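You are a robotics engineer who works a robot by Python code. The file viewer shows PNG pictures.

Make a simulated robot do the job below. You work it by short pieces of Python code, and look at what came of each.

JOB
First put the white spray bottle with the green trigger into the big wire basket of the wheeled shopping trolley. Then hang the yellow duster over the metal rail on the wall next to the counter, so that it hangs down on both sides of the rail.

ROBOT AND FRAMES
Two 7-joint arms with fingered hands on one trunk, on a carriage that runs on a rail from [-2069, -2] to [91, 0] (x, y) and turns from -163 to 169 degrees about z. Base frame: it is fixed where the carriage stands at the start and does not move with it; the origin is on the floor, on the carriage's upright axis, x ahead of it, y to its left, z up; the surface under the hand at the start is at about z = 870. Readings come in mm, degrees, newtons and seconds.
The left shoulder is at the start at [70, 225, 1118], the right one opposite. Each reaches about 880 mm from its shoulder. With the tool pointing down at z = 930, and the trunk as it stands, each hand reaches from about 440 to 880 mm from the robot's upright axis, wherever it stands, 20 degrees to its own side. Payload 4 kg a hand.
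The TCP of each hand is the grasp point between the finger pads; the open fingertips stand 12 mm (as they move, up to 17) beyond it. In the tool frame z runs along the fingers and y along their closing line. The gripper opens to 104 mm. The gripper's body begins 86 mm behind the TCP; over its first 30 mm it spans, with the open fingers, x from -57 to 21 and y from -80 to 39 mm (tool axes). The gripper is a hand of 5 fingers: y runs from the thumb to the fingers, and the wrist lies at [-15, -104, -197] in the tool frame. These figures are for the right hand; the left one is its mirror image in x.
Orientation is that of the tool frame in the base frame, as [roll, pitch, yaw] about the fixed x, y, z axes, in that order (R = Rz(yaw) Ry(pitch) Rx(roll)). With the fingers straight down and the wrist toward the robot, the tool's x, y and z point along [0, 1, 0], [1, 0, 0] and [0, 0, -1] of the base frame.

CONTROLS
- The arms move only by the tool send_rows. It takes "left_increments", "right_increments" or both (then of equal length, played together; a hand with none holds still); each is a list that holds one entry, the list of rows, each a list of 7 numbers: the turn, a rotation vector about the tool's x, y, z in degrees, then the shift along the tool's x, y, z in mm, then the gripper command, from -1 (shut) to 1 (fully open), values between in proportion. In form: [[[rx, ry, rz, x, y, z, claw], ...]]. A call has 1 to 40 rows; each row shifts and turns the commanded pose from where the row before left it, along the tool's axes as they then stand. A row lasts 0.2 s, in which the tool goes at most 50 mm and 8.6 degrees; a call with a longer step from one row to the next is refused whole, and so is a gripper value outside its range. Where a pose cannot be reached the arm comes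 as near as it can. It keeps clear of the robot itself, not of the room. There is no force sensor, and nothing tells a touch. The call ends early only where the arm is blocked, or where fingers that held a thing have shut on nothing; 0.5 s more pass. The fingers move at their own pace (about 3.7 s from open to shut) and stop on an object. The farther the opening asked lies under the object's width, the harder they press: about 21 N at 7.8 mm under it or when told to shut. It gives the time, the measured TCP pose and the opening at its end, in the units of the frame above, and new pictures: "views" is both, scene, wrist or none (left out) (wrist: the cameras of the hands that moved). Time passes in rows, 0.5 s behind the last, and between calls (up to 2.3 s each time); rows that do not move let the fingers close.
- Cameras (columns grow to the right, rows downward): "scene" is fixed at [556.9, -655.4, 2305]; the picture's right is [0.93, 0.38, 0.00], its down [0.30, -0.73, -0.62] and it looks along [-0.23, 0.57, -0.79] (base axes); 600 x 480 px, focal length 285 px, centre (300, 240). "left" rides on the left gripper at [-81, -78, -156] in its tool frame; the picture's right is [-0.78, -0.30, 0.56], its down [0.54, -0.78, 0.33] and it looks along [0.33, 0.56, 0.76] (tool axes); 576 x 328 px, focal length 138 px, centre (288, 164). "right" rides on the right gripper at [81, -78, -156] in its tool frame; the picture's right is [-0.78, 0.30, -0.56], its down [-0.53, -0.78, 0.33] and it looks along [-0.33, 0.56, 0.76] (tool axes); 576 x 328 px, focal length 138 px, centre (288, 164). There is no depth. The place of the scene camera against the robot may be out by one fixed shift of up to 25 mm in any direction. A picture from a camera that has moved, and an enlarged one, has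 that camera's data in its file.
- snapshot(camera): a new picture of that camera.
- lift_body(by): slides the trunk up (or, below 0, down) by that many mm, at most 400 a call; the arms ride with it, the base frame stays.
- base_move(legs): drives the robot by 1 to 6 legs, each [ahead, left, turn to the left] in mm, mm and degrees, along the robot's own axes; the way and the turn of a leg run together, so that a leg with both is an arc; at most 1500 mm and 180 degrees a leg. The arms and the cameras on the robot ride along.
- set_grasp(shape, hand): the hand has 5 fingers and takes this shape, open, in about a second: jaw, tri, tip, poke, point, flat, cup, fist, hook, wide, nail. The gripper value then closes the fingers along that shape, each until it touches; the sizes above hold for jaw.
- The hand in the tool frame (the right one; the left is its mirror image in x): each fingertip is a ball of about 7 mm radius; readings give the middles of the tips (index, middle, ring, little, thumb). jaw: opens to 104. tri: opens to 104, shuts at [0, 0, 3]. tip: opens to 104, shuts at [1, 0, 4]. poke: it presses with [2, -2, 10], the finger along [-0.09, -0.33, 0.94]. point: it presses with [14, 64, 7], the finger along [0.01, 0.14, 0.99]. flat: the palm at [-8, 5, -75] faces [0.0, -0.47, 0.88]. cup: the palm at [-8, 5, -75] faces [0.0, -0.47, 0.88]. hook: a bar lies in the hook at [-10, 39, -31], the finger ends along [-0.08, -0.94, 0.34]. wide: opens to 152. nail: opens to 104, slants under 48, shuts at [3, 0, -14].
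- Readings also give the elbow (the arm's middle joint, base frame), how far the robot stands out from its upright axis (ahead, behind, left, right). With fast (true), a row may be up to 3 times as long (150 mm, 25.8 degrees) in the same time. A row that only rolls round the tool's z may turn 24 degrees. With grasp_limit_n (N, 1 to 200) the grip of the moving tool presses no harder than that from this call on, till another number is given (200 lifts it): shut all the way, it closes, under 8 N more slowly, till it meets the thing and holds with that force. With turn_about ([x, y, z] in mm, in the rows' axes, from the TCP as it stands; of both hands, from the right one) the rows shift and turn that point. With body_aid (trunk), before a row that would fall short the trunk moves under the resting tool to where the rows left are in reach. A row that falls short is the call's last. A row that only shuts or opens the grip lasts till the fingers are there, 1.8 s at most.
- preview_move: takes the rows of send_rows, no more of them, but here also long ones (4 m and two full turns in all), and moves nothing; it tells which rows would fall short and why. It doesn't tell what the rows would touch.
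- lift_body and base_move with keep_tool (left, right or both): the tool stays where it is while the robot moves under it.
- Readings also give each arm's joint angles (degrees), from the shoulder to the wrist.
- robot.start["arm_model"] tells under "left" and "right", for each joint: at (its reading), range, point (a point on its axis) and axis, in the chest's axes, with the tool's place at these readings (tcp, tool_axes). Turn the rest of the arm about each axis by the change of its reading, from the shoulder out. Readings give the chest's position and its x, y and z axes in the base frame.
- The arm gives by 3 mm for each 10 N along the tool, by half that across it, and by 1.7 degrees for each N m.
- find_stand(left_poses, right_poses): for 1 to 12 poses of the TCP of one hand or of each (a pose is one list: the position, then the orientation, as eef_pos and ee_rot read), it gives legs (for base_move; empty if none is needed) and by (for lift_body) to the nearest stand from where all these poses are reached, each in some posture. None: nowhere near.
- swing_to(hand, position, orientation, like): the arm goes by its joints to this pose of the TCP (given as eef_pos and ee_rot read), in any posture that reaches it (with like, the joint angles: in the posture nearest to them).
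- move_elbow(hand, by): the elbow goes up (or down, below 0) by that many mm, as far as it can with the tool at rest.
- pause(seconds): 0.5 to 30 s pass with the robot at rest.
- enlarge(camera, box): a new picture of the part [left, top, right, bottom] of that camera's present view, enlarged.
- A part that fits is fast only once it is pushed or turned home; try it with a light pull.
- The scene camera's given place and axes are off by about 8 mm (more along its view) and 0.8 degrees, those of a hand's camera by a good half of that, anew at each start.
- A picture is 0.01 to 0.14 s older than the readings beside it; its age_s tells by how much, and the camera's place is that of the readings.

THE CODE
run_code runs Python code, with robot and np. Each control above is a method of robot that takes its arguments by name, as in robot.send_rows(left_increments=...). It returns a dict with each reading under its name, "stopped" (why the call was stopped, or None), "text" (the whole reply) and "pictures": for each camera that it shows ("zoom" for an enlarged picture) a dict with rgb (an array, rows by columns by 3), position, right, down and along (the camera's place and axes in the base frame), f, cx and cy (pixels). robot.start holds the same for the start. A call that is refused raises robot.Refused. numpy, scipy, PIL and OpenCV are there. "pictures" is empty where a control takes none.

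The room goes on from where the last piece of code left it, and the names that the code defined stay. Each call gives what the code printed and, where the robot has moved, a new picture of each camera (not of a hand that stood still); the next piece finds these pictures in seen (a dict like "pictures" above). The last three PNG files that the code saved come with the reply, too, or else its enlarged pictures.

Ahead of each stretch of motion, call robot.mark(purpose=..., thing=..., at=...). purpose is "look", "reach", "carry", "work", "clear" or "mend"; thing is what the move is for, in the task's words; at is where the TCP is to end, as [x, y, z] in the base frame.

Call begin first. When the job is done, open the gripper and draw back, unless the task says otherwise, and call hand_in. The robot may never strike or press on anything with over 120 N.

Request:
begin()

```text
The code runs in /workdir/runs/start0.
time_s: 0.0
left_eef_pos: [508.8, 265.7, 1282.2]
left_ee_rot: [-179.9, 0.2, 89.9]
left_grip_width: 103.6
left_shape: jaw
left_fingertips: [[-6.3, 57.9, 3.1], [10.8, 59.0, 3.6], [28.2, 60.0, -0.5], [42.6, 57.5, -19.3], [-0.5, -59.3, 2.6]]
left_joint angles: [115.1, 45.3, -56.9, 89.8, 80.9, -114.2, 40.1]
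left_elbow: [291.8, 453.7, 1233.9]
right_eef_pos: [596.1, -186.6, 1268.5]
right_ee_rot: [180.0, 0.0, 90.0]
right_grip_width: 103.8
right_shape: jaw
right_fingertips: [[5.9, 57.9, 2.5], [-11.4, 58.4, 4.0], [-28.1, 59.2, -0.3], [-42.5, 57.1, -18.7], [0.0, -59.5, 2.8]]
right_joint angles: [117.5, 32.3, -69.5, 75.4, -101.9, 102.7, -139.6]
right_elbow: [330.3, -390.3, 1262.1]
trunk travel left (down, up): [-613.0, 327.0]
robot x, y, heading: [-0.9, -1.6, 0.0]
stands out: [672.0, 2289.0, 535.0, 469.0]
chest position: [-0.5, -0.3, 1117.8]
chest axes: [[1.0, 0.0, 0.0], [0.0, 1.0, 0.0], [0.0, 0.0, 1.0]]
at 0 s; pictures: scene, right, left
```

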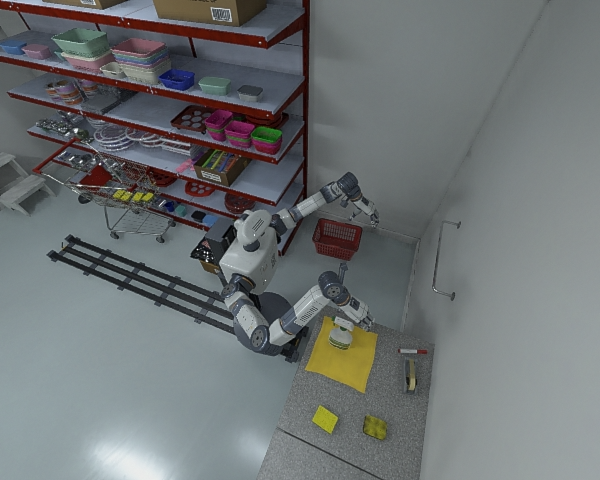

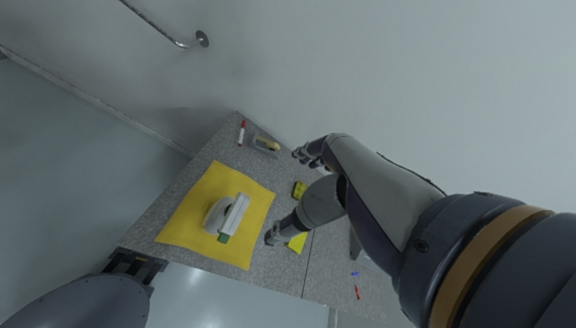

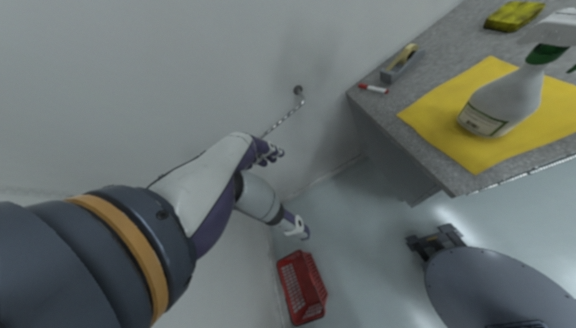

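```python
from PIL import Image
import json
S=robot.start
print(S.keys())
for k,p in S['pictures'].items():
    print(k,{a:(np.round(b,3).tolist() if a!='rgb' else b.shape) for a,b in p.items() if not isinstance(b,str)})
print(json.dumps(S['arm_model']))
def save(p,name):
    Image.fromarray(p['rgb']).save(name)
Z={}
def zoom(cam,box,name):
    r=robot.enlarge(camera=cam,box=box)
    p=r['pictures']['zoom']; Z[name]=p
    save(p,name+'.png')
    print(name,p['rgb'].shape,p['f'],p['cx'],p['cy'])
    return p
zoom('scene',[290,290,450,450],'s_counter')
zoom('scene',[20,120,200,260],'s_trolley')
zoom('scene',[400,200,500,320],'s_rail')
```

```text
dict_keys(['stopped', 'text', 'time_s', 'left_eef_pos', 'left_ee_rot', 'left_grip_width', 'left_shape', 'left_fingertips', 'left_joint angles', 'left_elbow', 'right_eef_pos', 'right_ee_rot', 'right_grip_width', 'right_shape', 'right_fingertips', 'right_joint angles', 'right_elbow', 'trunk travel left (down, up)', 'robot x, y, heading', 'stands out', 'chest position', 'chest axes', 'pictures', 'arm_model'])
scene {'position': [556.9, -655.4, 2305.0], 'right': [0.926, 0.377, 0.0], 'down': [0.297, -0.729, -0.617], 'along': [-0.233, 0.571, -0.787], 'f': 285.0, 'cx': 300.0, 'cy': 240.0, 'age_s': 0.078, 'rgb': (480, 600, 3)}
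right {'position': [515.7, -105.1, 1424.0], 'right': [0.295, -0.778, 0.555], 'down': [-0.777, -0.533, -0.334], 'along': [0.556, -0.333, -0.762], 'f': 138.5, 'cx': 288.0, 'cy': 164.0, 'age_s': 0.079, 'rgb': (328, 576, 3)}
left {'position': [430.7, 185.7, 1438.2], 'right': [-0.298, -0.776, -0.556], 'down': [-0.776, 0.536, -0.333], 'along': [0.556, 0.332, -0.762], 'f': 138.5, 'cx': 288.0, 'cy': 164.0, 'age_s': 0.094, 'rgb': (328, 576, 3)}
{"left": {"at": [115.09, 45.32, -56.92, 89.77, 80.85, -114.18, 40.11], "range": [[-66.0, 170.0], [-23.0, 147.0], [-147.0, 147.0], [2.0, 144.0], [-164.0, 164.0], [-115.0, 115.0], [-172.0, 172.0]], "point": [[70.0, 155.0, 0.0], [70.0, 225.0, 0.0], [134.9, 297.5, 30.4], [292.7, 454.9, 116.3], [337.2, 409.2, 198.8], [404.8, 281.6, 361.6], [437.9, 281.5, 317.7]], "axis": [[0.0, -1.0, 0.0], [-0.424, 0.0, 0.9056], [-0.6368, -0.711, -0.2982], [0.7067, -0.3838, -0.5943], [-0.3107, 0.5864, -0.7481], [-0.5152, -0.7653, -0.386], [-0.6014, 0.0019, 0.7989]], "slides": [false, false, false, false, false, false, false], "tcp": [509.1, 266.1, 164.3], "tool_axes": [[0.0006, 1.0, -0.0019], [1.0, -0.0006, -0.0005], [-0.0005, -0.0019, -1.0]]}, "right": {"at": [117.55, 32.28, -69.5, 75.42, -101.86, 102.68, -139.62], "range": [[-66.0, 170.0], [-23.0, 147.0], [-147.0, 147.0], [2.0, 144.0], [-164.0, 164.0], [-115.0, 115.0], [-172.0, 172.0]], "point": [[70.0, -155.0, 0.0], [70.0, -225.0, 0.0], [146.4, -279.5, 39.9], [330.5, -390.8, 143.8], [390.8, -340.4, 212.4], [491.1, -202.9, 347.9], [524.3, -202.9, 304.0]], "axis": [[0.0, -1.0, 0.0], [0.4625, 0.0, -0.8866], [0.7495, -0.5341, 0.391], [-0.5991, -0.2961, 0.7439], [0.4612, 0.6319, 0.6229], [-0.5174, 0.7619, -0.3897], [0.602, 0.0004, -0.7985]], "slides": [false, false, false, false, false, false, false], "tcp": [595.6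, -187.8, 150.7], "tool_axes": [[-0.0002, 1.0, 0.0004], [1.0, 0.0002, 0.0002], [0.0002, 0.0004, -1.0]]}}
s_counter (480, 600, 3) 854.9 90.0 -150.0
s_trolley (480, 600, 3) 949.9 933.3 406.7
s_rail (480, 600, 3) 1139.9 -300.0 160.0
at 0 s; pictures: s_counter.png, s_trolley.png, s_rail.png
```

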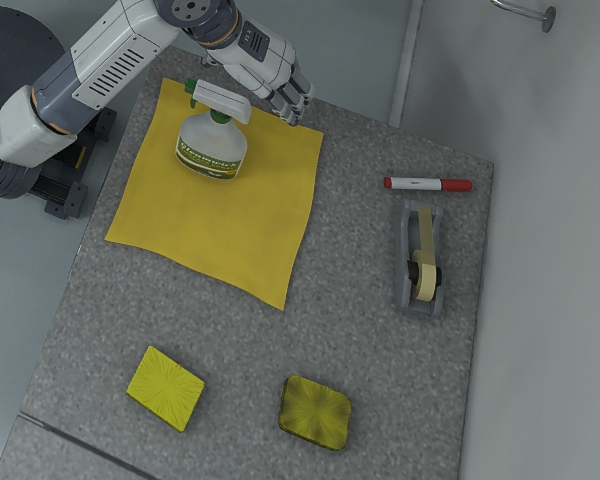

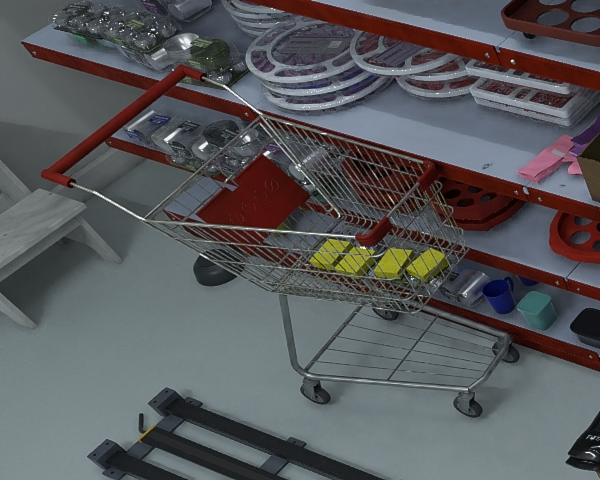

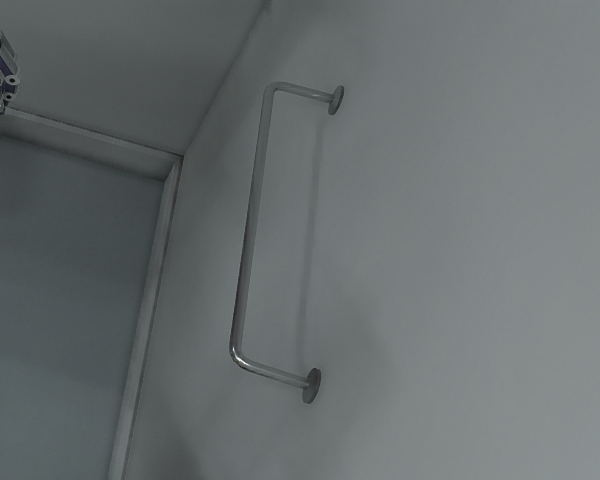

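```python
zoom('right',[140,140,320,280],'r_counter')
zoom('left',[380,0,576,190],'l_counter')
zoom('scene',[315,305,375,360],'s_bottle')
```

```text
r_counter (328, 576, 3) 324.5 423.9 56.2
l_counter (328, 576, 3) 239.1 78.8 283.1
s_bottle (480, 600, 3) 2487.0 -92.7 -567.3
at 0 s; pictures: r_counter.png, l_counter.png, s_bottle.png
```

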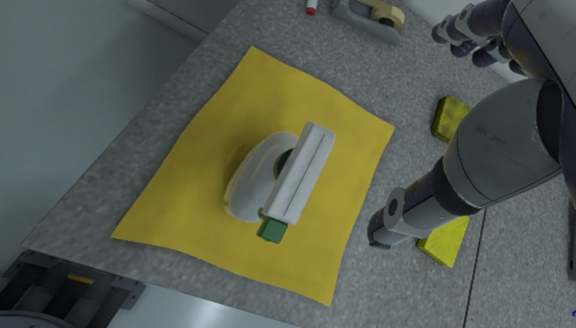

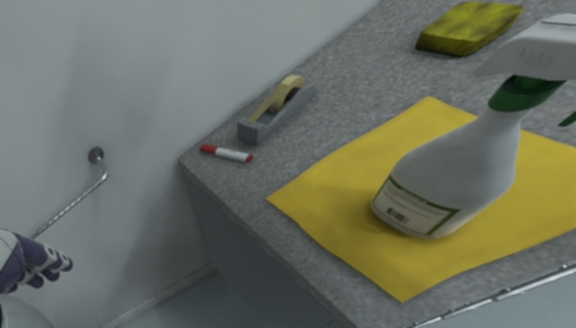

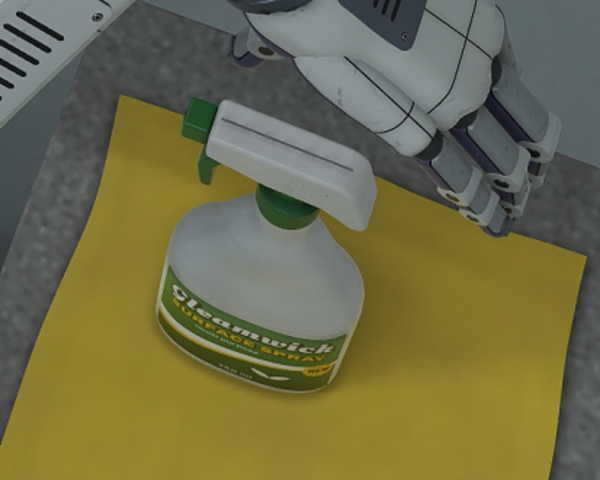

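```python
zoom('right',[100,0,240,80],'r_rail')
zoom('left',[200,70,360,200],'l_rail')
zoom('scene',[70,145,170,225],'s_basket')
```

```text
r_rail (328, 576, 3) 567.9 771.8 672.4
l_rail (328, 576, 3) 349.5 308.2 237.2
s_basket (480, 600, 3) 1709.8 1380.0 570.0
at 0 s; pictures: r_rail.png, l_rail.png, s_basket.png
```

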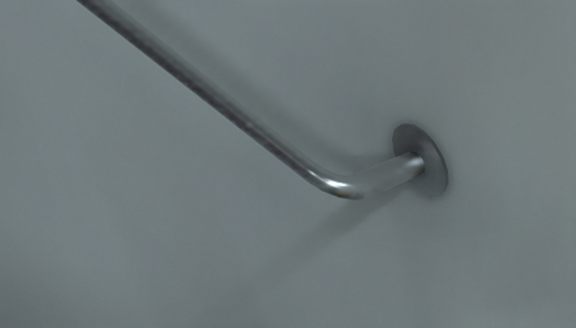

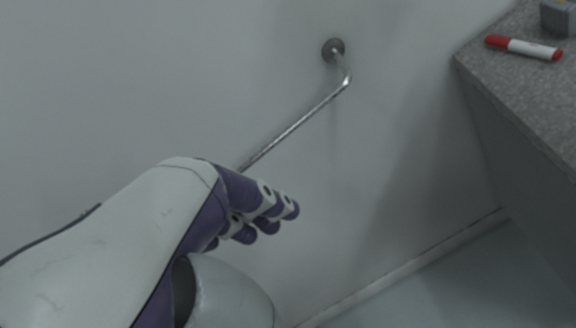

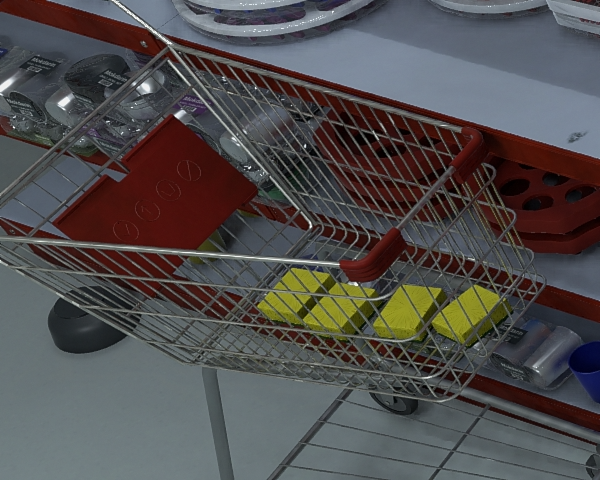

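```python
from scipy.spatial.transform import Rotation as Rot
def ray(p,u,v):
    d=np.array(p['along'])+np.array(p['right'])*(u-p['cx'])/p['f']+np.array(p['down'])*(v-p['cy'])/p['f']
    return np.array(p['position'],float),d/np.linalg.norm(d)
def onz(p,u,v,z):
    o,d=ray(p,u,v); return o+d*(z-o[2])/d[2]
def tri(*obs):
    A=np.zeros((3,3));b=np.zeros(3);rs=[]
    for p,u,v in obs:
        o,d=ray(p,u,v);M=np.eye(3)-np.outer(d,d);A+=M;b+=M@o;rs.append((o,M))
    x=np.linalg.solve(A,b)
    return np.round(x,1),[round(float(np.linalg.norm(M@(x-o))),1) for o,M in rs]
def proj(p,X):
    d=np.array(X,float)-np.array(p['position'])
    z=d@np.array(p['along'])
    return np.array([p['cx']+p['f']*(d@np.array(p['right']))/z,p['cy']+p['f']*(d@np.array(p['down']))/z])
np.set_printoptions(suppress=True,precision=2,linewidth=160)
sc,rc,lc,sb=Z['s_counter'],Z['r_counter'],Z['l_counter'],Z['s_bottle']
print('duster corners')
print(tri((sc,163,79),(rc,111,237),(lc,403,303)))
print(tri((sc,323,133),(rc,251,46),(lc,265,199)))
print(tri((sc,283,310),(rc,395,128),(lc,429,96)))
print(tri((sc,105,240),(rc,330,307)))
for uv in [(163,79),(323,133),(283,310),(105,240)]: print('s',onz(sc,*uv,872))
for uv in [(111,237),(251,46),(395,128),(330,307)]: print('r',onz(rc,*uv,872))
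for uv in [(403,303),(265,199),(429,96)]: print('l',onz(lc,*uv,872))
print('counter corner', tri((sc,493,164),(lc,179,159),(S['pictures']['right'],237,111)))
print('nozzle', tri((sb,197,115),(rc,271,231)))
print('head top front', tri((sb,222,119),(rc,283,217)))
print('head top rear', tri((sb,353,169),(rc,326,134)))
print('collar', tri((sb,288,208),(lc,520,92)))
print('rail flange', tri((Z['s_rail'],311,385),(Z['r_rail'],420,161),(Z['l_rail'],333,50)))
print('rail bend', tri((Z['s_rail'],238,358),(Z['r_rail'],338,189),(Z['l_rail'],347,80)))
```

```text
duster corners
(array([455.9, -55.9, 896. ]), [9.0, 7.0, 6.9])
(array([726.2, -48.1, 902.9]), [4.6, 8.0, 4.7])
(array([ 729.5, -325.5,  896.4]), [2.4, 6.7, 5.4])
(array([ 454.7, -334.3,  903.5]), [3.8, 3.8])
s [445.62 -41.7  872.  ]
s [727.63 -30.34 872.  ]
s [ 731.41 -317.54  872.  ]
s [ 448.46 -326.84  872.  ]
r [455.79 -60.49 872.  ]
r [739.03 -53.3  872.  ]
r [ 739.02 -343.15  872.  ]
r [ 455.09 -348.24  872.  ]
l [463.01 -62.44 872.  ]
l [744.65 -56.75 872.  ]
l [ 743.88 -341.67  872.  ]
counter corner (array([988.6,   3.9, 894. ]), [9.6, 3.9, 9.1])
nozzle (array([ 510.4, -160.2, 1164.3]), [5.1, 5.1])
head top front (array([ 521.2, -161.3, 1172.9]), [3.8, 3.8])
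head top rear (array([ 583.5, -161.7, 1174.2]), [1.9, 1.9])
collar (array([ 565. , -158.3, 1097.1]), [6.3, 6.3])
rail flange (array([ 990.5,  181.7, 1073.7]), [12.6, 10.1, 2.8])
rail bend (array([ 909.1,  188.9, 1070.7]), [12.0, 10.9, 1.7])
at 0 s; pictures: none, as the robot has not moved
```

```python
from PIL import ImageDraw
def Rm(e): return Rot.from_euler('xyz',e,degrees=True).as_matrix()
def tips(r,h): 
    return np.array(r[h+'_eef_pos'])+np.array(r[h+'_fingertips'])@Rm(r[h+'_ee_rot']).T
def overlay(p,pts,name,scale=2,lines=None,rad=None):
    im=Image.fromarray(p['rgb']).resize((p['rgb'].shape[1]*scale,p['rgb'].shape[0]*scale),Image.LANCZOS)
    d=ImageDraw.Draw(im)
    for X in pts:
        u,v=proj(p,X)*scale
        rr=3
        if rad: rr=rad*p['f']*scale/((np.array(X)-p['position'])@np.array(p['along']))
        d.ellipse([u-rr,v-rr,u+rr,v+rr],outline=(255,0,0))
    for L in (lines or []):
        d.line([tuple(proj(p,X)*scale) for X in L],fill=(0,255,255))
    im.save(name+'.png')
def zoomq(cam,box,name):
    r=robot.enlarge(camera=cam,box=box)
    p=r['pictures']['zoom']; Z[name]=p
    return p
p=zoomq('scene',[325,290,385,338],'s_rh'); overlay(p,tips(S,'right'),'o1',rad=7)
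p=zoomq('scene',[335,190,395,238],'s_lh'); overlay(p,tips(S,'left'),'o2',rad=7)
p=zoomq('right',[230,130,370,260],'r_f'); overlay(p,tips(S,'right'),'o3',rad=7)
```

```text
at 0 s; pictures: o1.png, o2.png, o3.png
```

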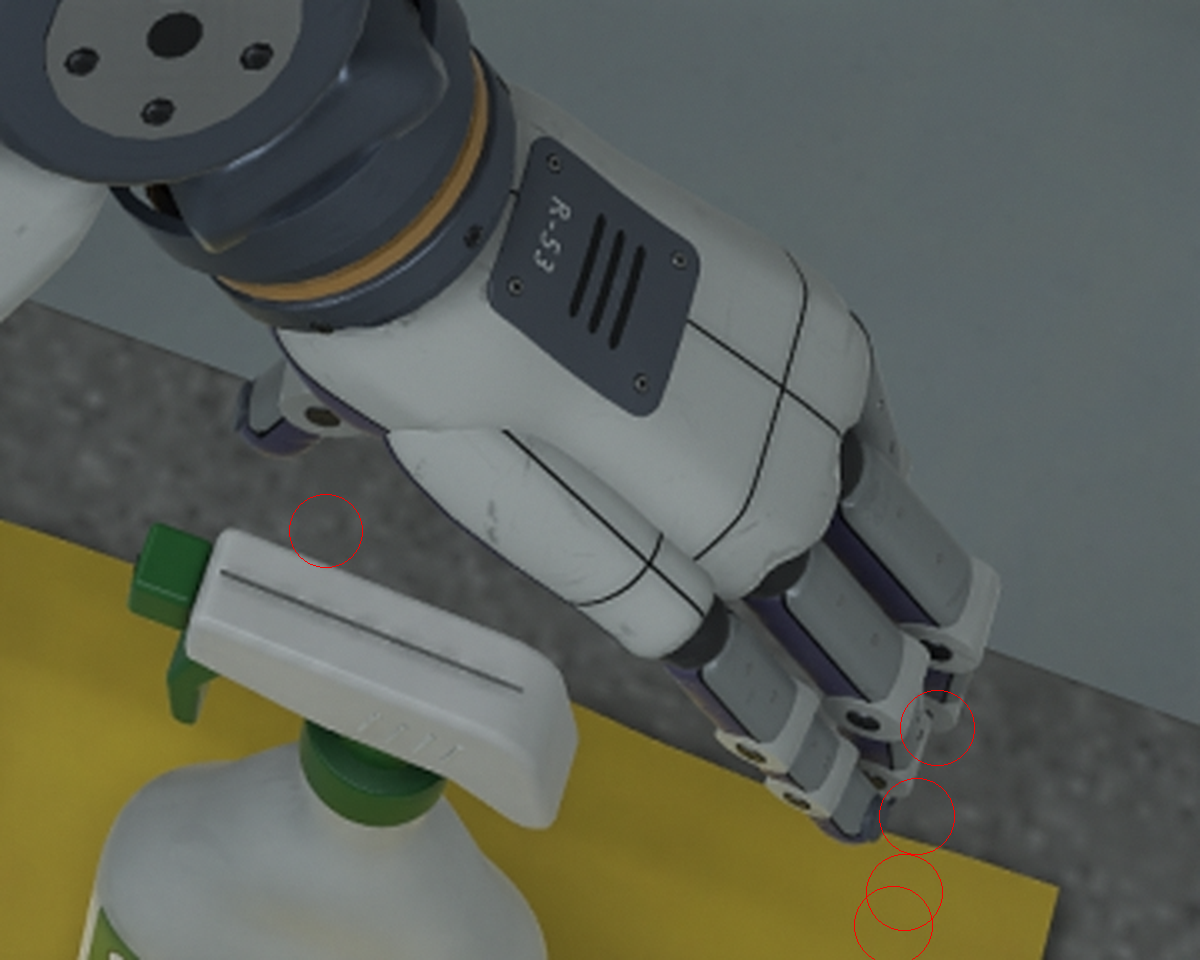

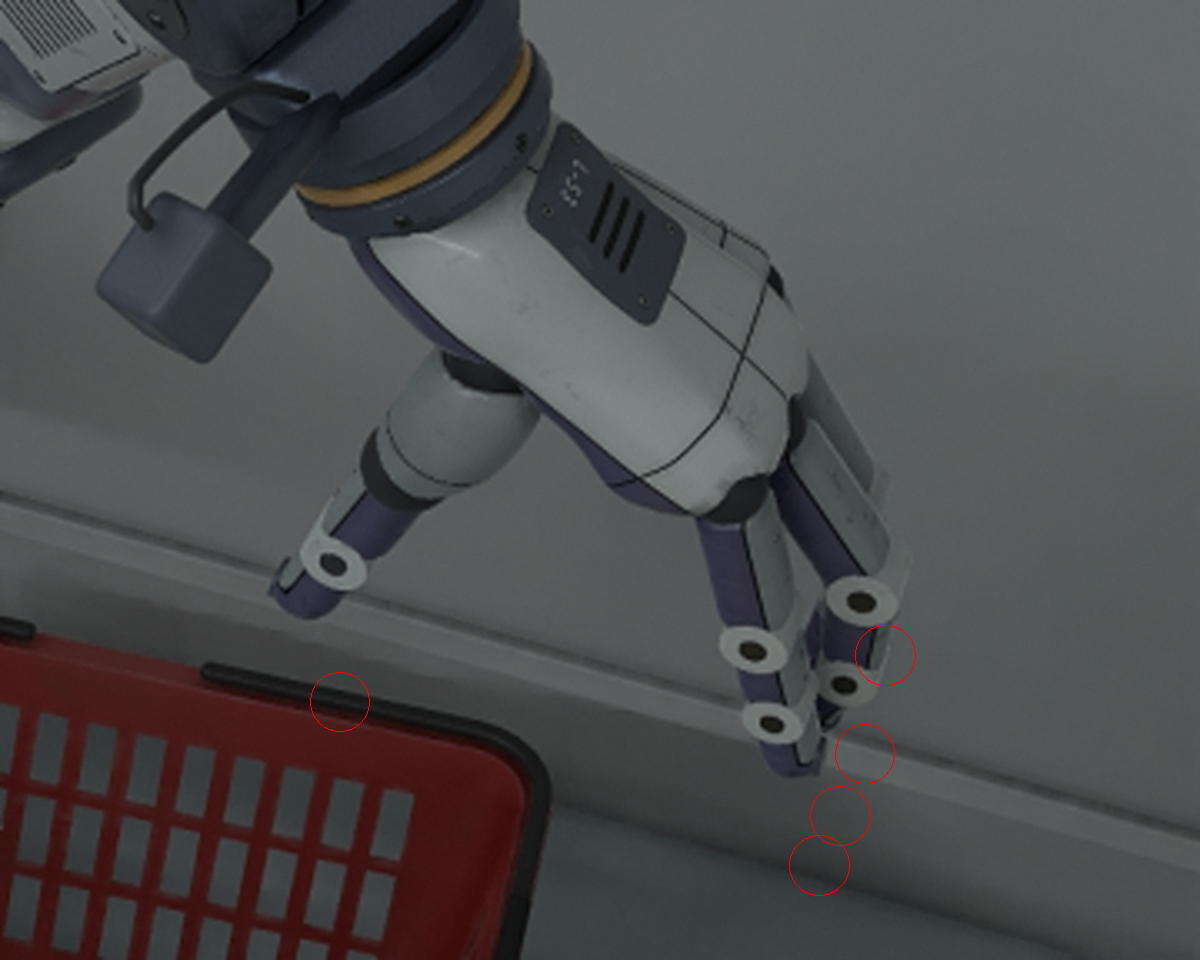

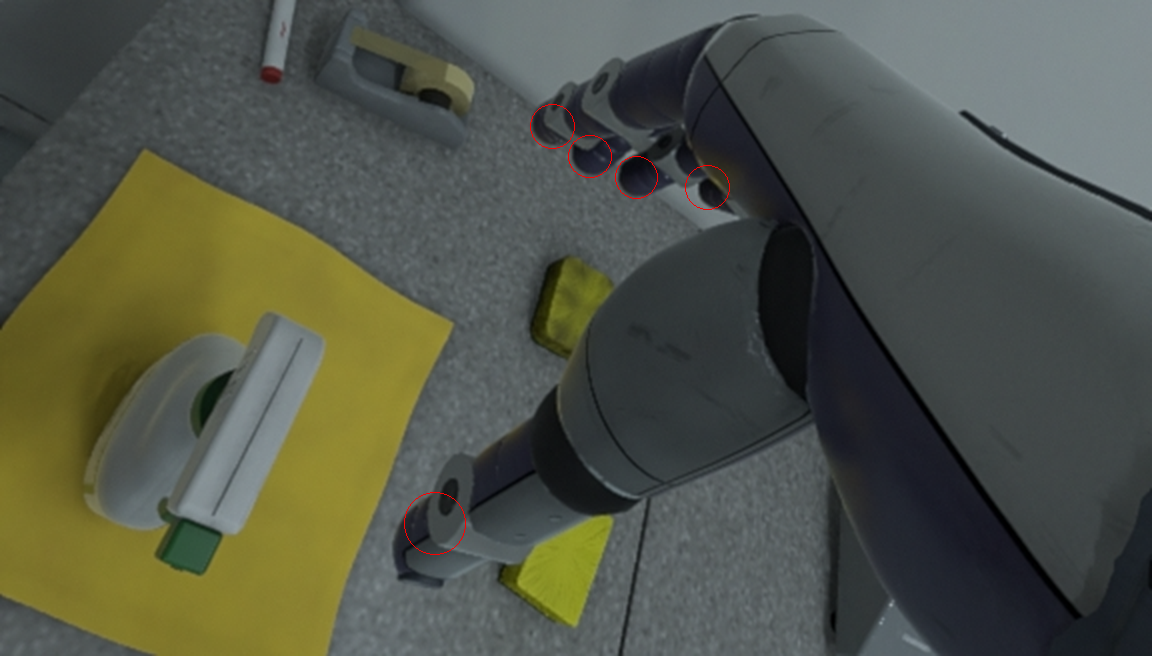

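```python
p=zoomq('left',[210,120,350,250],'l_f'); overlay(p,tips(S,'left'),'o1',rad=7)
p=zoomq('scene',[35,215,135,295],'s_track'); overlay(p,[[-2069,-2,0],[-2289,0,0],[-2289,0,40]],'o2')
p=zoomq('scene',[90,190,190,260],'s_wheels'); overlay(p,[],'o3')
```

```text
at 0 s; pictures: o1.png, o2.png, o3.png
```

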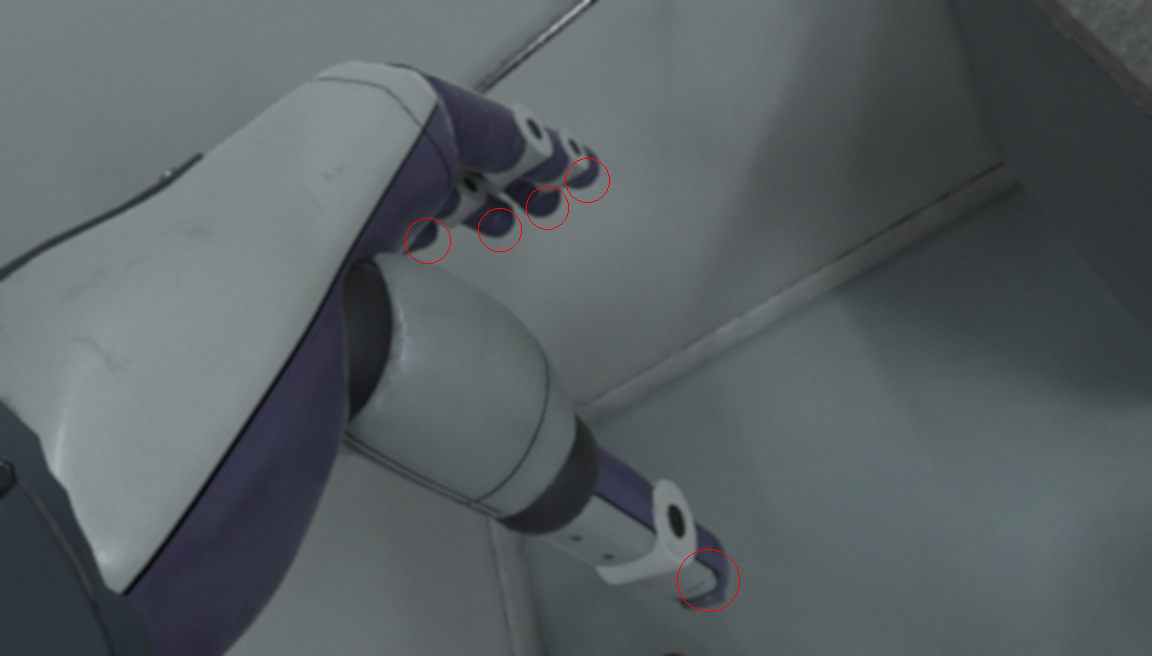

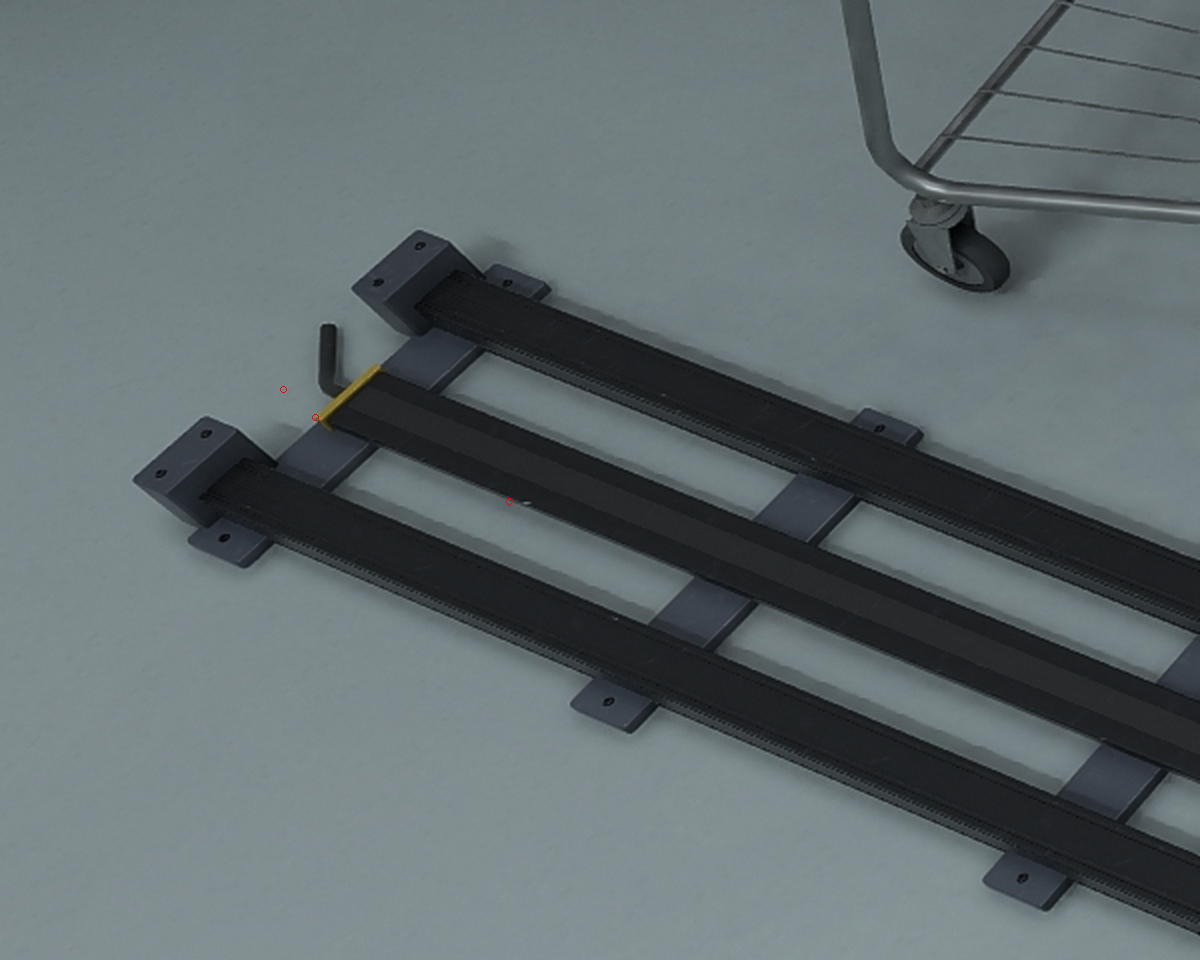

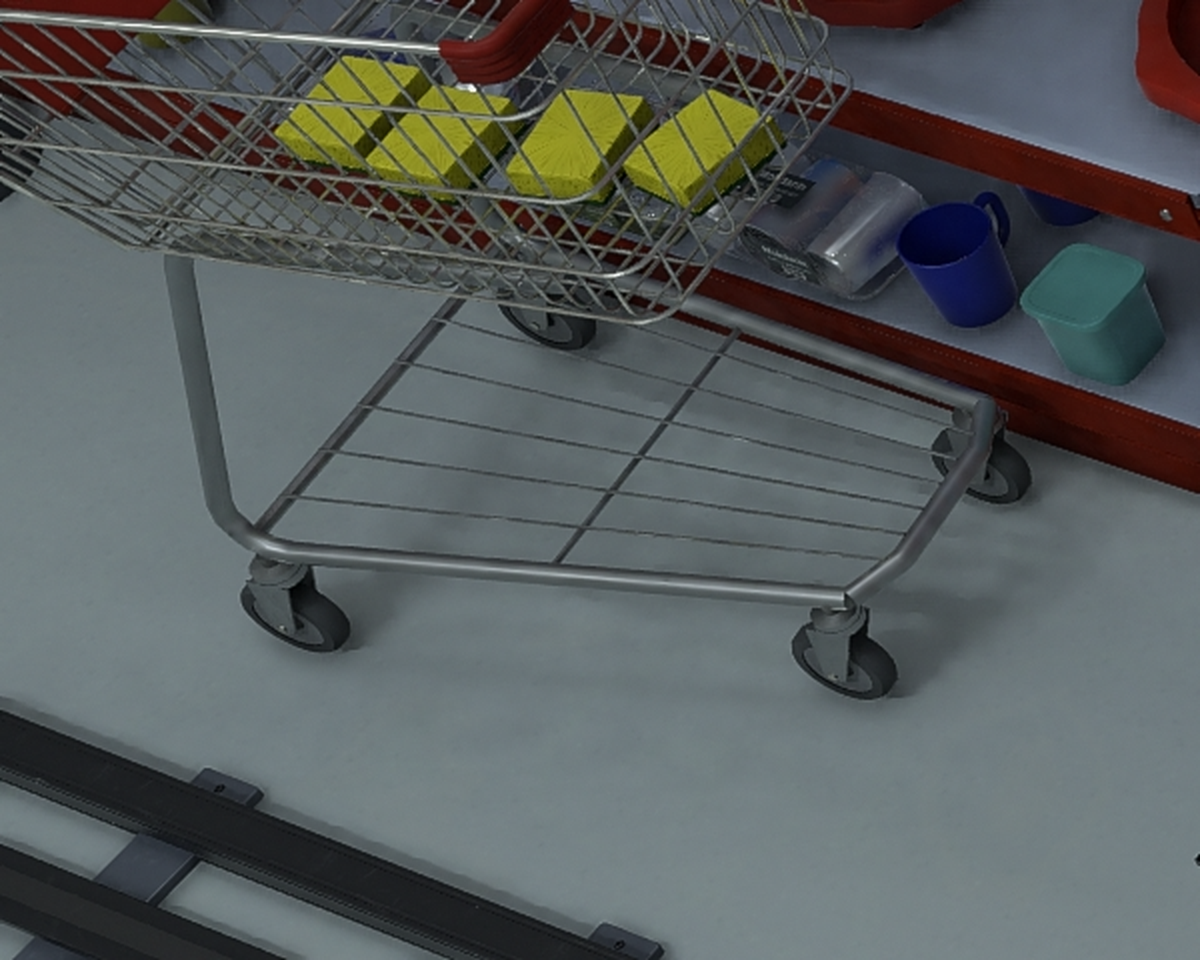

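```python
from scipy.optimize import least_squares
CAM={'scene':np.zeros(6),'right':np.zeros(6),'left':np.zeros(6)}
def corr(p,cam,c=None):
    c=CAM[cam] if c is None else c
    M=np.array([p['right'],p['down'],p['along']],float).T
    M2=M@Rot.from_rotvec(np.radians(c[:3])).as_matrix()
    q=dict(p); q['position']=np.array(p['position'])+M@c[3:]
    q['right'],q['down'],q['along']=M2.T
    return q
Z['S_r']=S['pictures']['right'];Z['S_l']=S['pictures']['left'];Z['S_s']=S['pictures']['scene']
def camof(n):
    c=n[2] if n.startswith('S_') else n[0]
    return {'s':'scene','r':'right','l':'left'}[c]
tr,tl=tips(S,'right'),tips(S,'left')
KNOWN=[('r_f',276,62,tr[0],1.2),('r_f',296.5,77.5,tr[1],1.2),('r_f',319,89,tr[2],1.2),
('l_f',290.5,84.5,tl[0],1.2),('l_f',270.5,98.5,tl[1],1.2),('l_f',247.5,109,tl[2],1.2),
('s_rh',425,405,tr[3],2),('s_rh',141,209,tr[4],3),('s_lh',396,374,tl[0],2),('s_lh',154,295,tl[4],3)]
PTS={'d1':[('s_counter',163,79),('r_counter',111,237),('l_counter',403,303)],
'd2':[('s_counter',323,133),('r_counter',251,46),('l_counter',265,199)],
'd3':[('s_counter',283,310),('r_counter',395,128),('l_counter',429,96)],
'd4':[('s_counter',105,240),('r_counter',330,307)],
'cc':[('s_counter',493,164),('l_counter',179,159),('S_r',237,111)],
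'noz':[('s_bottle',197,112),('r_f',94,273)],
'hf':[('s_bottle',222,119),('r_f',108.5,256)],
'hr':[('s_bottle',353,169),('r_f',151,168.5)],
'fl':[('s_rail',311,385),('r_rail',420,161),('l_rail',333,50)],
'bend':[('s_rail',238,358),('r_rail',338,189),('l_rail',347,80)],
'b1':[('s_track',254,141.5)],'b2':[('s_track',112,269)],'b3':[('s_track',439.5,214)],'b4':[('s_track',304,351)],
}
def extra(P):
    r=[(P[k][2]-873)/4 for k in ['d1','d2','d3','d4']]+[(P['cc'][2]-870)/4]
    r+=[(P[k][2]-P['d1'][2])/2 for k in ['d2','d3','d4']]
    r+=[(P[k][2]-14)/5 for k in ['b1','b2','b3','b4']]
    r+=[(P['b1'][1]+P['b2'][1]+4)/6,(P['b3'][1]+P['b4'][1]+4)/6,(P['b1'][0]-P['b2'][0])/3,(P['b3'][0]-P['b4'][0])/3]
    return r
def bundle():
    names=list(PTS)
    x0=np.concatenate([CAM[c] for c in CAM]+[ (tri(*[(Z[n],u,v) for n,u,v in PTS[k]])[0] if len(PTS[k])>1 else onz(Z[PTS[k][0][0]],*PTS[k][0][1:],10)) for k in names])
    def res(x):
        C={c:x[6*i:6*i+6] for i,c in enumerate(CAM)}
        P={k:x[18+3*i:21+3*i] for i,k in enumerate(names)}
        r=list(C['scene']/[.6,.6,.6,14,14,16])+list(C['right']/[.35,.35,.35,3,3,4])+list(C['left']/[.35,.35,.35,3,3,4])
        Q={}
        def q(n):
            if n not in Q: Q[n]=corr(Z[n],camof(n),C[camof(n)])
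            return Q[n]
        for n,u,v,X,s in KNOWN:
            p=q(n); z=(X-p['position'])@p['along']
            r+=list((proj(p,X)-[u,v])*z/p['f']/s)
        for k in names:
            for n,u,v in PTS[k]:
                p=q(n); s=np.hypot(1.2,p['f']*0.002)
                r+=list((proj(p,P[k])-[u,v])/s)
        return np.array(r+extra(P))
    o=least_squares(res,x0,loss='soft_l1')
    for i,c in enumerate(CAM): CAM[c]=o.x[6*i:6*i+6]
    P={k:o.x[18+3*i:21+3*i] for i,k in enumerate(names)}
    print('rms',np.sqrt(np.mean(o.fun**2)),'max',np.abs(o.fun).max()); 
    for c in CAM: print(c,CAM[c])
    return P
P=bundle()
for k in P: print(k,P[k])
def C(n): return corr(Z[n],camof(n))
```

```text
rms 0.32942597560791687 max 1.0775818438215246
scene [-0.62 -0.17  0.34 12.88  9.56  5.31]
right [ 0.16  0.   -0.02 -0.02  0.89  4.13]
left [-0.09  0.11 -0.16  1.51  3.23 -0.71]
d1 [459.13 -62.64 873.35]
d2 [739.33 -55.39 873.5 ]
d3 [ 740.3  -340.44  873.54]
d4 [ 459.25 -347.39  873.4 ]
cc [1006.63   -1.73  869.33]
noz [ 518.35 -166.99 1136.35]
hf [ 530.33 -168.94 1143.52]
hr [ 595.98 -168.05 1141.11]
fl [1006.2   180.29 1055.82]
bend [ 925.32  188.09 1051.02]
b1 [-2210.28   137.67    13.81]
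b2 [-2210.33  -141.76    14.15]
b3 [-1801.45   137.76    14.1 ]
b4 [-1801.42  -141.72    13.92]
at 0 s; pictures: none, as the robot has not moved
```

```python
def ony(p,u,v,y):
    o,d=ray(p,u,v); return o+d*(y-o[1])/d[1]
def onx(p,u,v,x):
    o,d=ray(p,u,v); return o+d*(x-o[0])/d[0]
sb=C('s_bottle');lc=C('l_counter');rf=C('r_f')
for nm,uv,y in [('body L low',(157,315),-168),('body R low',(335,372),-168),('sh L',(170,238),-168),('sh R',(364,293),-168),('collar L',(256,198),-168),('collar R',(318,215),-168),('collar bottom front',(285,230),-185),('head front low',(207,152),-182),('head rear low',(362,231),-182),('head rear top',(374,175),-168),('trigger tip',(205,184),-170),('noz tip',(185,115),-168),('base front',(240,378),-197)]:
    print(nm,ony(sb,*uv,y))
for nm,uv,y in [('collar',(520,113),-151),('head rear low',(475,78),-154),('base',(405,232),-139),('sh R',(400,160),-168),('neck L',(520,130),-168),('neck R',(483,117),-168)]:
    print('l',nm,ony(lc,*uv,y))
for uv in [(85,253),(118,267),(134,156),(163,170)]: print('head top',onz(rf,*uv,1140))
print('rail'); sr=C('s_rail')
for uv in [(311,385),(236,357),(337,99),(270,85),(238,320),(266,110)]: print(onz(sr,*uv,1053))
rr=C('r_rail')
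for uv in [(95,0),(200,87),(300,165)]: print('r',onz(rr,*uv,1053))
lr=C('l_rail')
for uv in [(243,167),(330,96)]: print('l',onz(lr,*uv,1053))
print('wheels'); sw=C('s_wheels')
for uv in [(148,308),(423,331),(491,232),(274,155)]: print(onz(sw,*uv,50))
print('frame')
for z in (130,150,170):
  print(z,[onz(sw,*uv,z) for uv in [(133,273),(424,300),(494,202),(130,265),(280,280),(370,167)]])
```

```text
body L low [ 520.27 -168.    840.27]
body R low [ 623.95 -168.    861.59]
sh L [ 517.99 -168.    964.92]
sh R [ 621.9  -168.    992.59]
collar L [ 555.67 -168.   1062.11]
collar R [ 587.03 -168.   1070.28]
collar bottom front [ 573.91 -185.   1079.56]
head front low [ 527.87 -182.   1130.27]
head rear low [ 608.43 -182.   1106.38]
head rear top [ 605.27 -168.   1141.98]
trigger tip [ 529.51 -170.   1060.37]
noz tip [ 512.21 -168.   1129.67]
base front [ 575.33 -197.    879.96]
l collar [ 554.5  -151.   1085.72]
l head rear low [ 602.56 -154.   1102.19]
l base [ 548.89 -139.    880.28]
l sh R [ 626.43 -168.    959.15]
l neck L [ 550.89 -168.   1052.54]
l neck R [ 582.26 -168.   1053.7 ]
head top [ 527.06 -154.56 1140.  ]
head top [ 526.61 -179.16 1140.  ]
head top [ 598.93 -151.75 1140.  ]
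head top [ 599.76 -177.52 1140.  ]
rail
[1007.48  181.05 1053.  ]
[ 920.97  186.27 1053.  ]
[1009.15  661.9  1053.  ]
[ 918.35  654.25 1053.  ]
[ 917.66  239.69 1053.  ]
[ 917.49  603.43 1053.  ]
r [ 920.82  333.64 1053.  ]
r [ 917.79  271.6  1053.  ]
r [ 918.48  208.93 1053.  ]
l [ 923.04  424.89 1053.  ]
l [ 919.42  224.83 1053.  ]
wheels
[-1837.62   286.37    50.  ]
[-1375.48   418.23    50.  ]
[-1406.51   638.77    50.  ]
[-1886.51   644.62    50.  ]
frame
130 [array([-1829.32,   300.8 ,   130.  ]), array([-1345.92,   432.32,   130.  ]), array([-1373.55,   649.98,   130.  ]), array([-1846.74,   312.24,   130.  ]), array([-1593.25,   378.83,   130.  ]), array([-1624.16,   637.28,   130.  ])]
150 [array([-1807.15,   291.97,   150.  ]), array([-1328.22,   422.28,   150.  ]), array([-1355.59,   637.93,   150.  ]), array([-1824.41,   303.31,   150.  ]), array([-1573.26,   369.29,   150.  ]), array([-1603.89,   625.34,   150.  ])]
170 [array([-1784.99,   283.15,   170.  ]), array([-1310.52,   412.24,   170.  ]), array([-1337.64,   625.88,   170.  ]), array([-1802.08,   294.38,   170.  ]), array([-1553.28,   359.74,   170.  ]), array([-1583.62,   613.41,   170.  ])]
at 0 s; pictures: none, as the robot has not moved
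```

```python
c0=np.array([-1862,465.5,0]);ax=np.array([471,63,0.]);ax/=np.linalg.norm(ax);nn=np.array([-ax[1],ax[0],0])
def sym(pa,a,pb,b):
    o1,d1=ray(pa,*a);o2,d2=ray(pb,*b)
    H=np.eye(3)-2*np.outer(nn,nn);o2=c0+H@(o2-c0);d2=H@d2
    M1=np.eye(3)-np.outer(d1,d1);M2=np.eye(3)-np.outer(d2,d2)
    x=np.linalg.solve(M1+M2,M1@o1+M2@o2)
    return x,c0+H@(x-c0),round(np.linalg.norm(M1@(x-o1)),1)
k=C('s_basket');t=C('s_trolley')
print('front top',sym(k,(372,268),k,(476,134)))
print('rear top',sym(t,(146,221),t,(262,116)))
print('handle',sym(t,(48,174),t,(183,71)))
print('floor rear',sym(k,(190,363),k,(315,228)))
print('floor front',sym(k,(445,403),k,(543,282)))
for z in (500,530,560):
    print(z,[onz(k,*uv,z) for uv in [(297,290),(340,305),(408,308),(472,310)]])
zoom('scene',[170,150,330,300],'s_boxes')
zoom('scene',[100,170,170,225],'s_basket2')
zoom('scene',[0,0,320,260],'s_shelves')
```

```text
front top (array([-1302.84,   405.13,   764.1 ]), array([-1338.37,   670.7 ,   764.1 ]), np.float64(7.2))
rear top (array([-1854.55,   251.87,   760.99]), array([-1910.96,   673.57,   760.99]), np.float64(1.4))
handle (array([-2031.01,   222.31,   868.46]), array([-2088.99,   655.72,   868.46]), np.float64(2.6))
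floor rear (array([-1732.29,   330.  ,   490.27]), array([-1772.46,   630.33,   490.27]), np.float64(1.0))
floor front (array([-1325.45,   405.25,   488.76]), array([-1360.14,   664.65,   488.76]), np.float64(0.7))
500 [array([-1684.86,   503.39,   500.  ]), array([-1600.3 ,   501.87,   500.  ]), array([-1499.98,   534.71,   500.  ]), array([-1407.1 ,   566.93,   500.  ])]
530 [array([-1647.17,   484.04,   530.  ]), array([-1564.02,   482.54,   530.  ]), array([-1465.38,   514.83,   530.  ]), array([-1374.05,   546.51,   530.  ])]
560 [array([-1609.47,   464.69,   560.  ]), array([-1527.74,   463.21,   560.  ]), array([-1430.77,   494.96,   560.  ]), array([-1341. ,   526.1,   560. ])]
s_boxes (480, 600, 3) 911.9 460.0 288.0
s_basket2 (480, 600, 3) 2442.6 1714.3 604.3
s_shelves (480, 600, 3) 526.1 553.8 443.1
at 0 s; pictures: s_boxes.png, s_basket2.png, s_shelves.png
```

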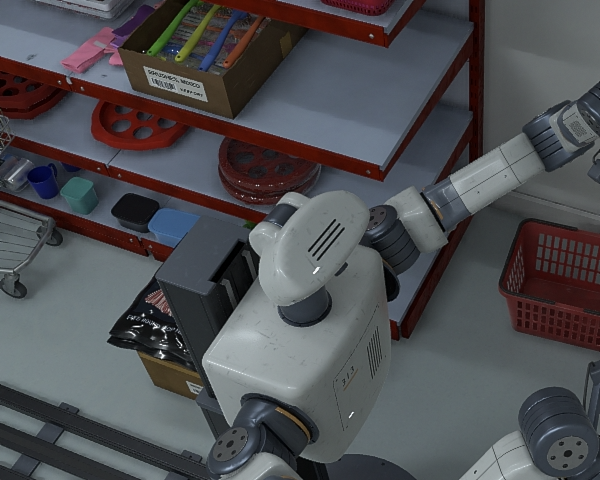

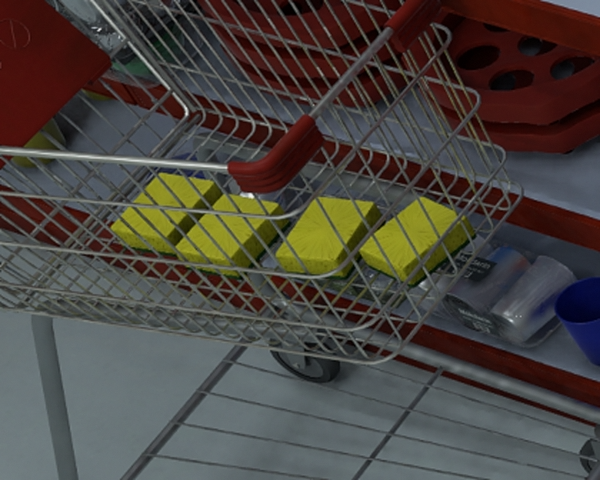

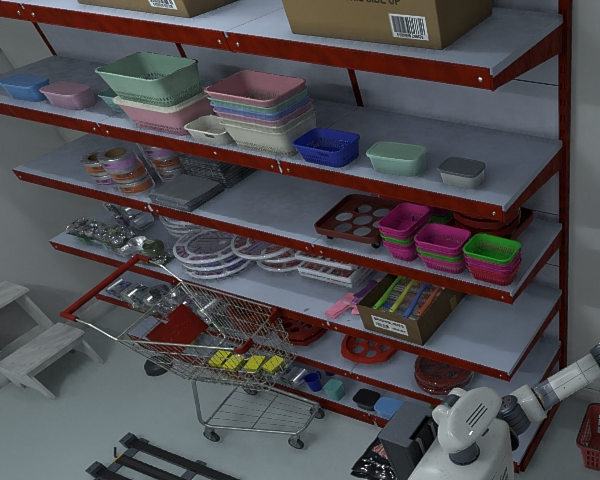

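```python
b=C('s_boxes');sh=C('s_shelves')
f0=onz(b,397,340,0);print('shelf foot front',f0)
print('shelf foot along',onz(C('s_wheels'),598,245,0),onz(b,150,268,0))
for uv in [(493,83),(528,200),(507,210),(511,298),(510,376),(520,465)]:
    print('shelf corner',uv,onx(sh,*uv,f0[0]))
print('box foot',onz(b,157,387,0),onz(b,197,400,0),'bag',onz(b,108,340,250))
s0=C('S_s')
print('disc',[onz(s0,*uv,250) for uv in [(233,325),(265,292),(270,355)]])
print('counter edge',onz(C('s_counter'),150,65,870),onz(C('s_counter'),20,412,870))
print('redbasket',onz(b,500,292,230),onz(b,525,220,230))
def rows_between(p0,R0,p1,R1,g0,g1=None,n=None,step=40,ang=7.5):
    g1=g0 if g1 is None else g1
    rv=Rot.from_matrix(R0.T@R1).as_rotvec()
    if n is None: n=int(max(1,np.ceil(np.linalg.norm(np.array(p1)-p0)/step),np.ceil(np.degrees(np.linalg.norm(rv))/ang)))
    out=[];R=R0
    for i in range(n):
        d=R.T@((np.array(p1)-p0)/n)
        out.append([*np.degrees(rv/n),*d,g0+(g1-g0)*(i+1)/n]); R=R@Rot.from_rotvec(rv/n).as_matrix()
    return [[float(x) for x in r] for r in out]
p0=np.array(S['right_eef_pos']);R0=Rm(S['right_ee_rot'])
Rg=Rm([180,0,182])
rows=rows_between(p0,R0,[566,-166,1200],Rg,1,0.2)+rows_between(np.array([566,-166,1200]),Rg,[566,-166,1122],Rg,0.2)
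r=robot.preview_move(right_increments=[rows]);print(r['text']);print(r.keys())
```

```text
shelf foot front [-204.09  714.3     0.  ]
shelf foot along [-1255.63   712.63     0.  ] [-1062.18   674.21     0.  ]
shelf corner (493, 83) [-204.09  811.83 1754.66]
shelf corner (528, 200) [-204.09 1001.83 1334.65]
shelf corner (507, 210) [-204.09  834.44 1382.77]
shelf corner (511, 298) [-204.09  809.66 1048.11]
shelf corner (510, 376) [-204.09  740.45  696.57]
shelf corner (520, 465) [-204.09  750.59   26.17]
box foot [-789.45  301.5     0.  ] [-656.67  307.31    0.  ] bag [-848.54  274.28  250.  ]
disc [array([-190.78, -121.35,  250.  ]), array([-91.01, 208.02, 250.  ]), array([ 154.62, -211.72,  250.  ])]
counter edge [430.21 -48.72 870.  ] [ 433.23 -599.06  870.  ]
redbasket [ 77.42 835.73 230.  ] [  52.02 1119.74  230.  ]
right hand would fall short: row 6, 7, 8, 9, 10, 11, 12, 13 (row 6: joint 7 at its end (1 is at the shoulder); short by 4.0 mm and 5.0 degrees; another posture of the arm reaches the last pose; with body_aid the robot looks for a place from which the rows are in reach)
right fingertips at the last pose, as now bent (base frame): [[557.0, -109.0, 1119.0], [574.0, -108.0, 1118.0], [591.0, -107.0, 1122.0], [606.0, -109.0, 1141.0], [568.0, -226.0, 1120.0]]
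dict_keys(['stopped', 'text', 'right hand would fall short', 'right fingertips at the last pose, as now bent (base frame)', 'pictures'])
at 0 s; pictures: scene
```

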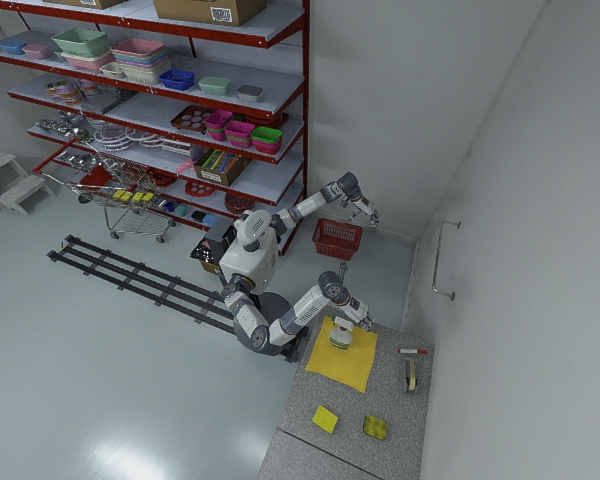

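```python
AM=S['arm_model']
def fk(h,q,full=False):
    m=AM[h];R=np.eye(3);t=np.zeros(3);pts=[]
    for i in range(7):
        a=np.array(m['axis'][i]);a/=np.linalg.norm(a);p=np.array(m['point'][i])
        pts.append(R@p+t)
        th=np.radians(q[i]-m['at'][i]);K=np.array([[0,-a[2],a[1]],[a[2],0,-a[0]],[-a[1],a[0],0]])
        Ri=np.eye(3)+np.sin(th)*K+(1-np.cos(th))*K@K
        t=R@(p-Ri@p)+t;R=R@Ri
    o=(R@np.array(m['tcp'])+t,R@np.array(m['tool_axes']).T)
    return o+(np.array(pts),) if full else o
def Rz(a): return Rot.from_euler('z',a,degrees=True).as_matrix()
def ik(h,p,R,q0,stand=(0,0,1118),w=0.02):
    Rb=Rz(stand[1]);pc=Rb.T@(np.array(p,float)-[stand[0],0,stand[2]]);Rc=Rb.T@R
    rg=np.array(AM[h]['range']);q0=np.clip(q0,rg[:,0]+1.1,rg[:,1]-1.1)
    def f(q):
        a,b=fk(h,q)
        return np.concatenate([a-pc,Rot.from_matrix(Rc.T@b).as_rotvec()*200,w*(q-q0)])
    o=least_squares(f,q0,bounds=(rg[:,0]+1,rg[:,1]-1),max_nfev=60)
    return o.x,np.linalg.norm(o.fun[:6]),Rb@fk(h,o.x,True)[2][3]+[stand[0],0,stand[2]]
qr=np.array(S['right_joint angles']);ql=np.array(S['left_joint angles'])
np.set_printoptions(precision=1)
for st in [(0,0,1118),(0,0,1250),(0,0,1400),(0,20,1118),(0,30,1118),(0,20,1300),(0,45,1118)]:
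    for yaw in (182,2):
        print('R',st,yaw,*ik('right',[566,-166,1122],Rm([180,0,yaw]),qr,st))
for st in [(0,-30,1118),(0,-43,1118),(0,-30,1250)]:
    print('L',st,*ik('left',[566,-166,1122],Rm([180,0,2]),ql,st))
```

```text
R (0, 0, 1118) 182 [  79.5   31.9  -33.8  100.   -90.   106.  -171. ] 149.875270943877 [ 362.8 -395.  1080.7]
R (0, 0, 1118) 2 [ 129.8   15.5 -117.4   76.6  -75.6  114.   -46.6] 0.016720149743974507 [ 331.4 -299.1 1323.4]
R (0, 0, 1250) 182 [ 137.3   39.3 -146.   119.1 -102.1   13.8 -171. ] 126.71047218995831 [ 265.3 -431.8 1437.3]
R (0, 0, 1250) 2 [ 109.9   21.4 -106.7   86.3  -90.7  114.   -34.1] 0.018169259935920935 [ 376.3 -331.1 1354.6]
R (0, 0, 1400) 182 [ 116.2   38.1 -146.   110.1 -116.3    6.3 -171. ] 96.44258769847988 [ 323.6 -425.9 1506.5]
R (0, 0, 1400) 2 [  84.7   22.6  -96.1   85.8 -112.5  114.   -30.7] 0.018815474185356885 [ 390.  -337.2 1368.1]
R (0, 20, 1118) 182 [  67.2   53.   -12.6  107.7  -80.   114.  -171. ] 123.7819471982806 [ 422.  -372.2 1055.3]
R (0, 20, 1118) 2 [ 147.4   38.8 -136.7   96.6  -71.3  114.   -38.2] 0.018361779047208655 [ 362.1 -323.  1340.6]
R (0, 30, 1118) 182 [  53.4   65.8    3.9  111.6  -74.4  114.  -171. ] 118.70292317551043 [ 434.9 -367.5 1051.8]
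R (0, 30, 1118) 2 [ 159.6   51.8 -146.   106.3  -74.4  114.   -33.8] 29.225664416078317 [ 382.9 -339.4 1317.5]
R (0, 20, 1300) 182 [ 140.1   71.6 -146.   128.2 -105.5   44.9 -171. ] 126.14796157214789 [ 334.9 -457.1 1380. ]
R (0, 20, 1300) 2 [ 111.6   51.7 -114.5  107.2  -92.6  114.   -21.9] 0.021995705884823226 [ 429.6 -355.2 1374.9]
R (0, 45, 1118) 182 [ 168.5  105.3 -106.4  115.2  -66.9  114.  -171. ] 123.5964069384652 [ 438.  -351.2 1047.3]
R (0, 45, 1118) 2 [ 162.    66.9 -146.   109.3  -79.5  114.   -22.2] 163.12561773476912 [ 469.2 -285.3 1249.3]
L (0, -30, 1118) [ 89.1  37.1 -52.1  88.   92.5 -90.6  -6.5] 0.00843330354924684 [ 512.6  186.2 1126. ]
L (0, -43, 1118) [ 88.2  58.1 -51.   99.   97.2 -90.2  -2.1] 0.010262978216058935 [ 537.1  190.3 1124.5]
L (0, -30, 1250) [ 76.2  43.7 -58.6  97.4  87.6 -76.   -8.2] 0.011391485446823607 [ 503.1  226.5 1198.8]
at 0 s; pictures: none, as the robot has not moved
```

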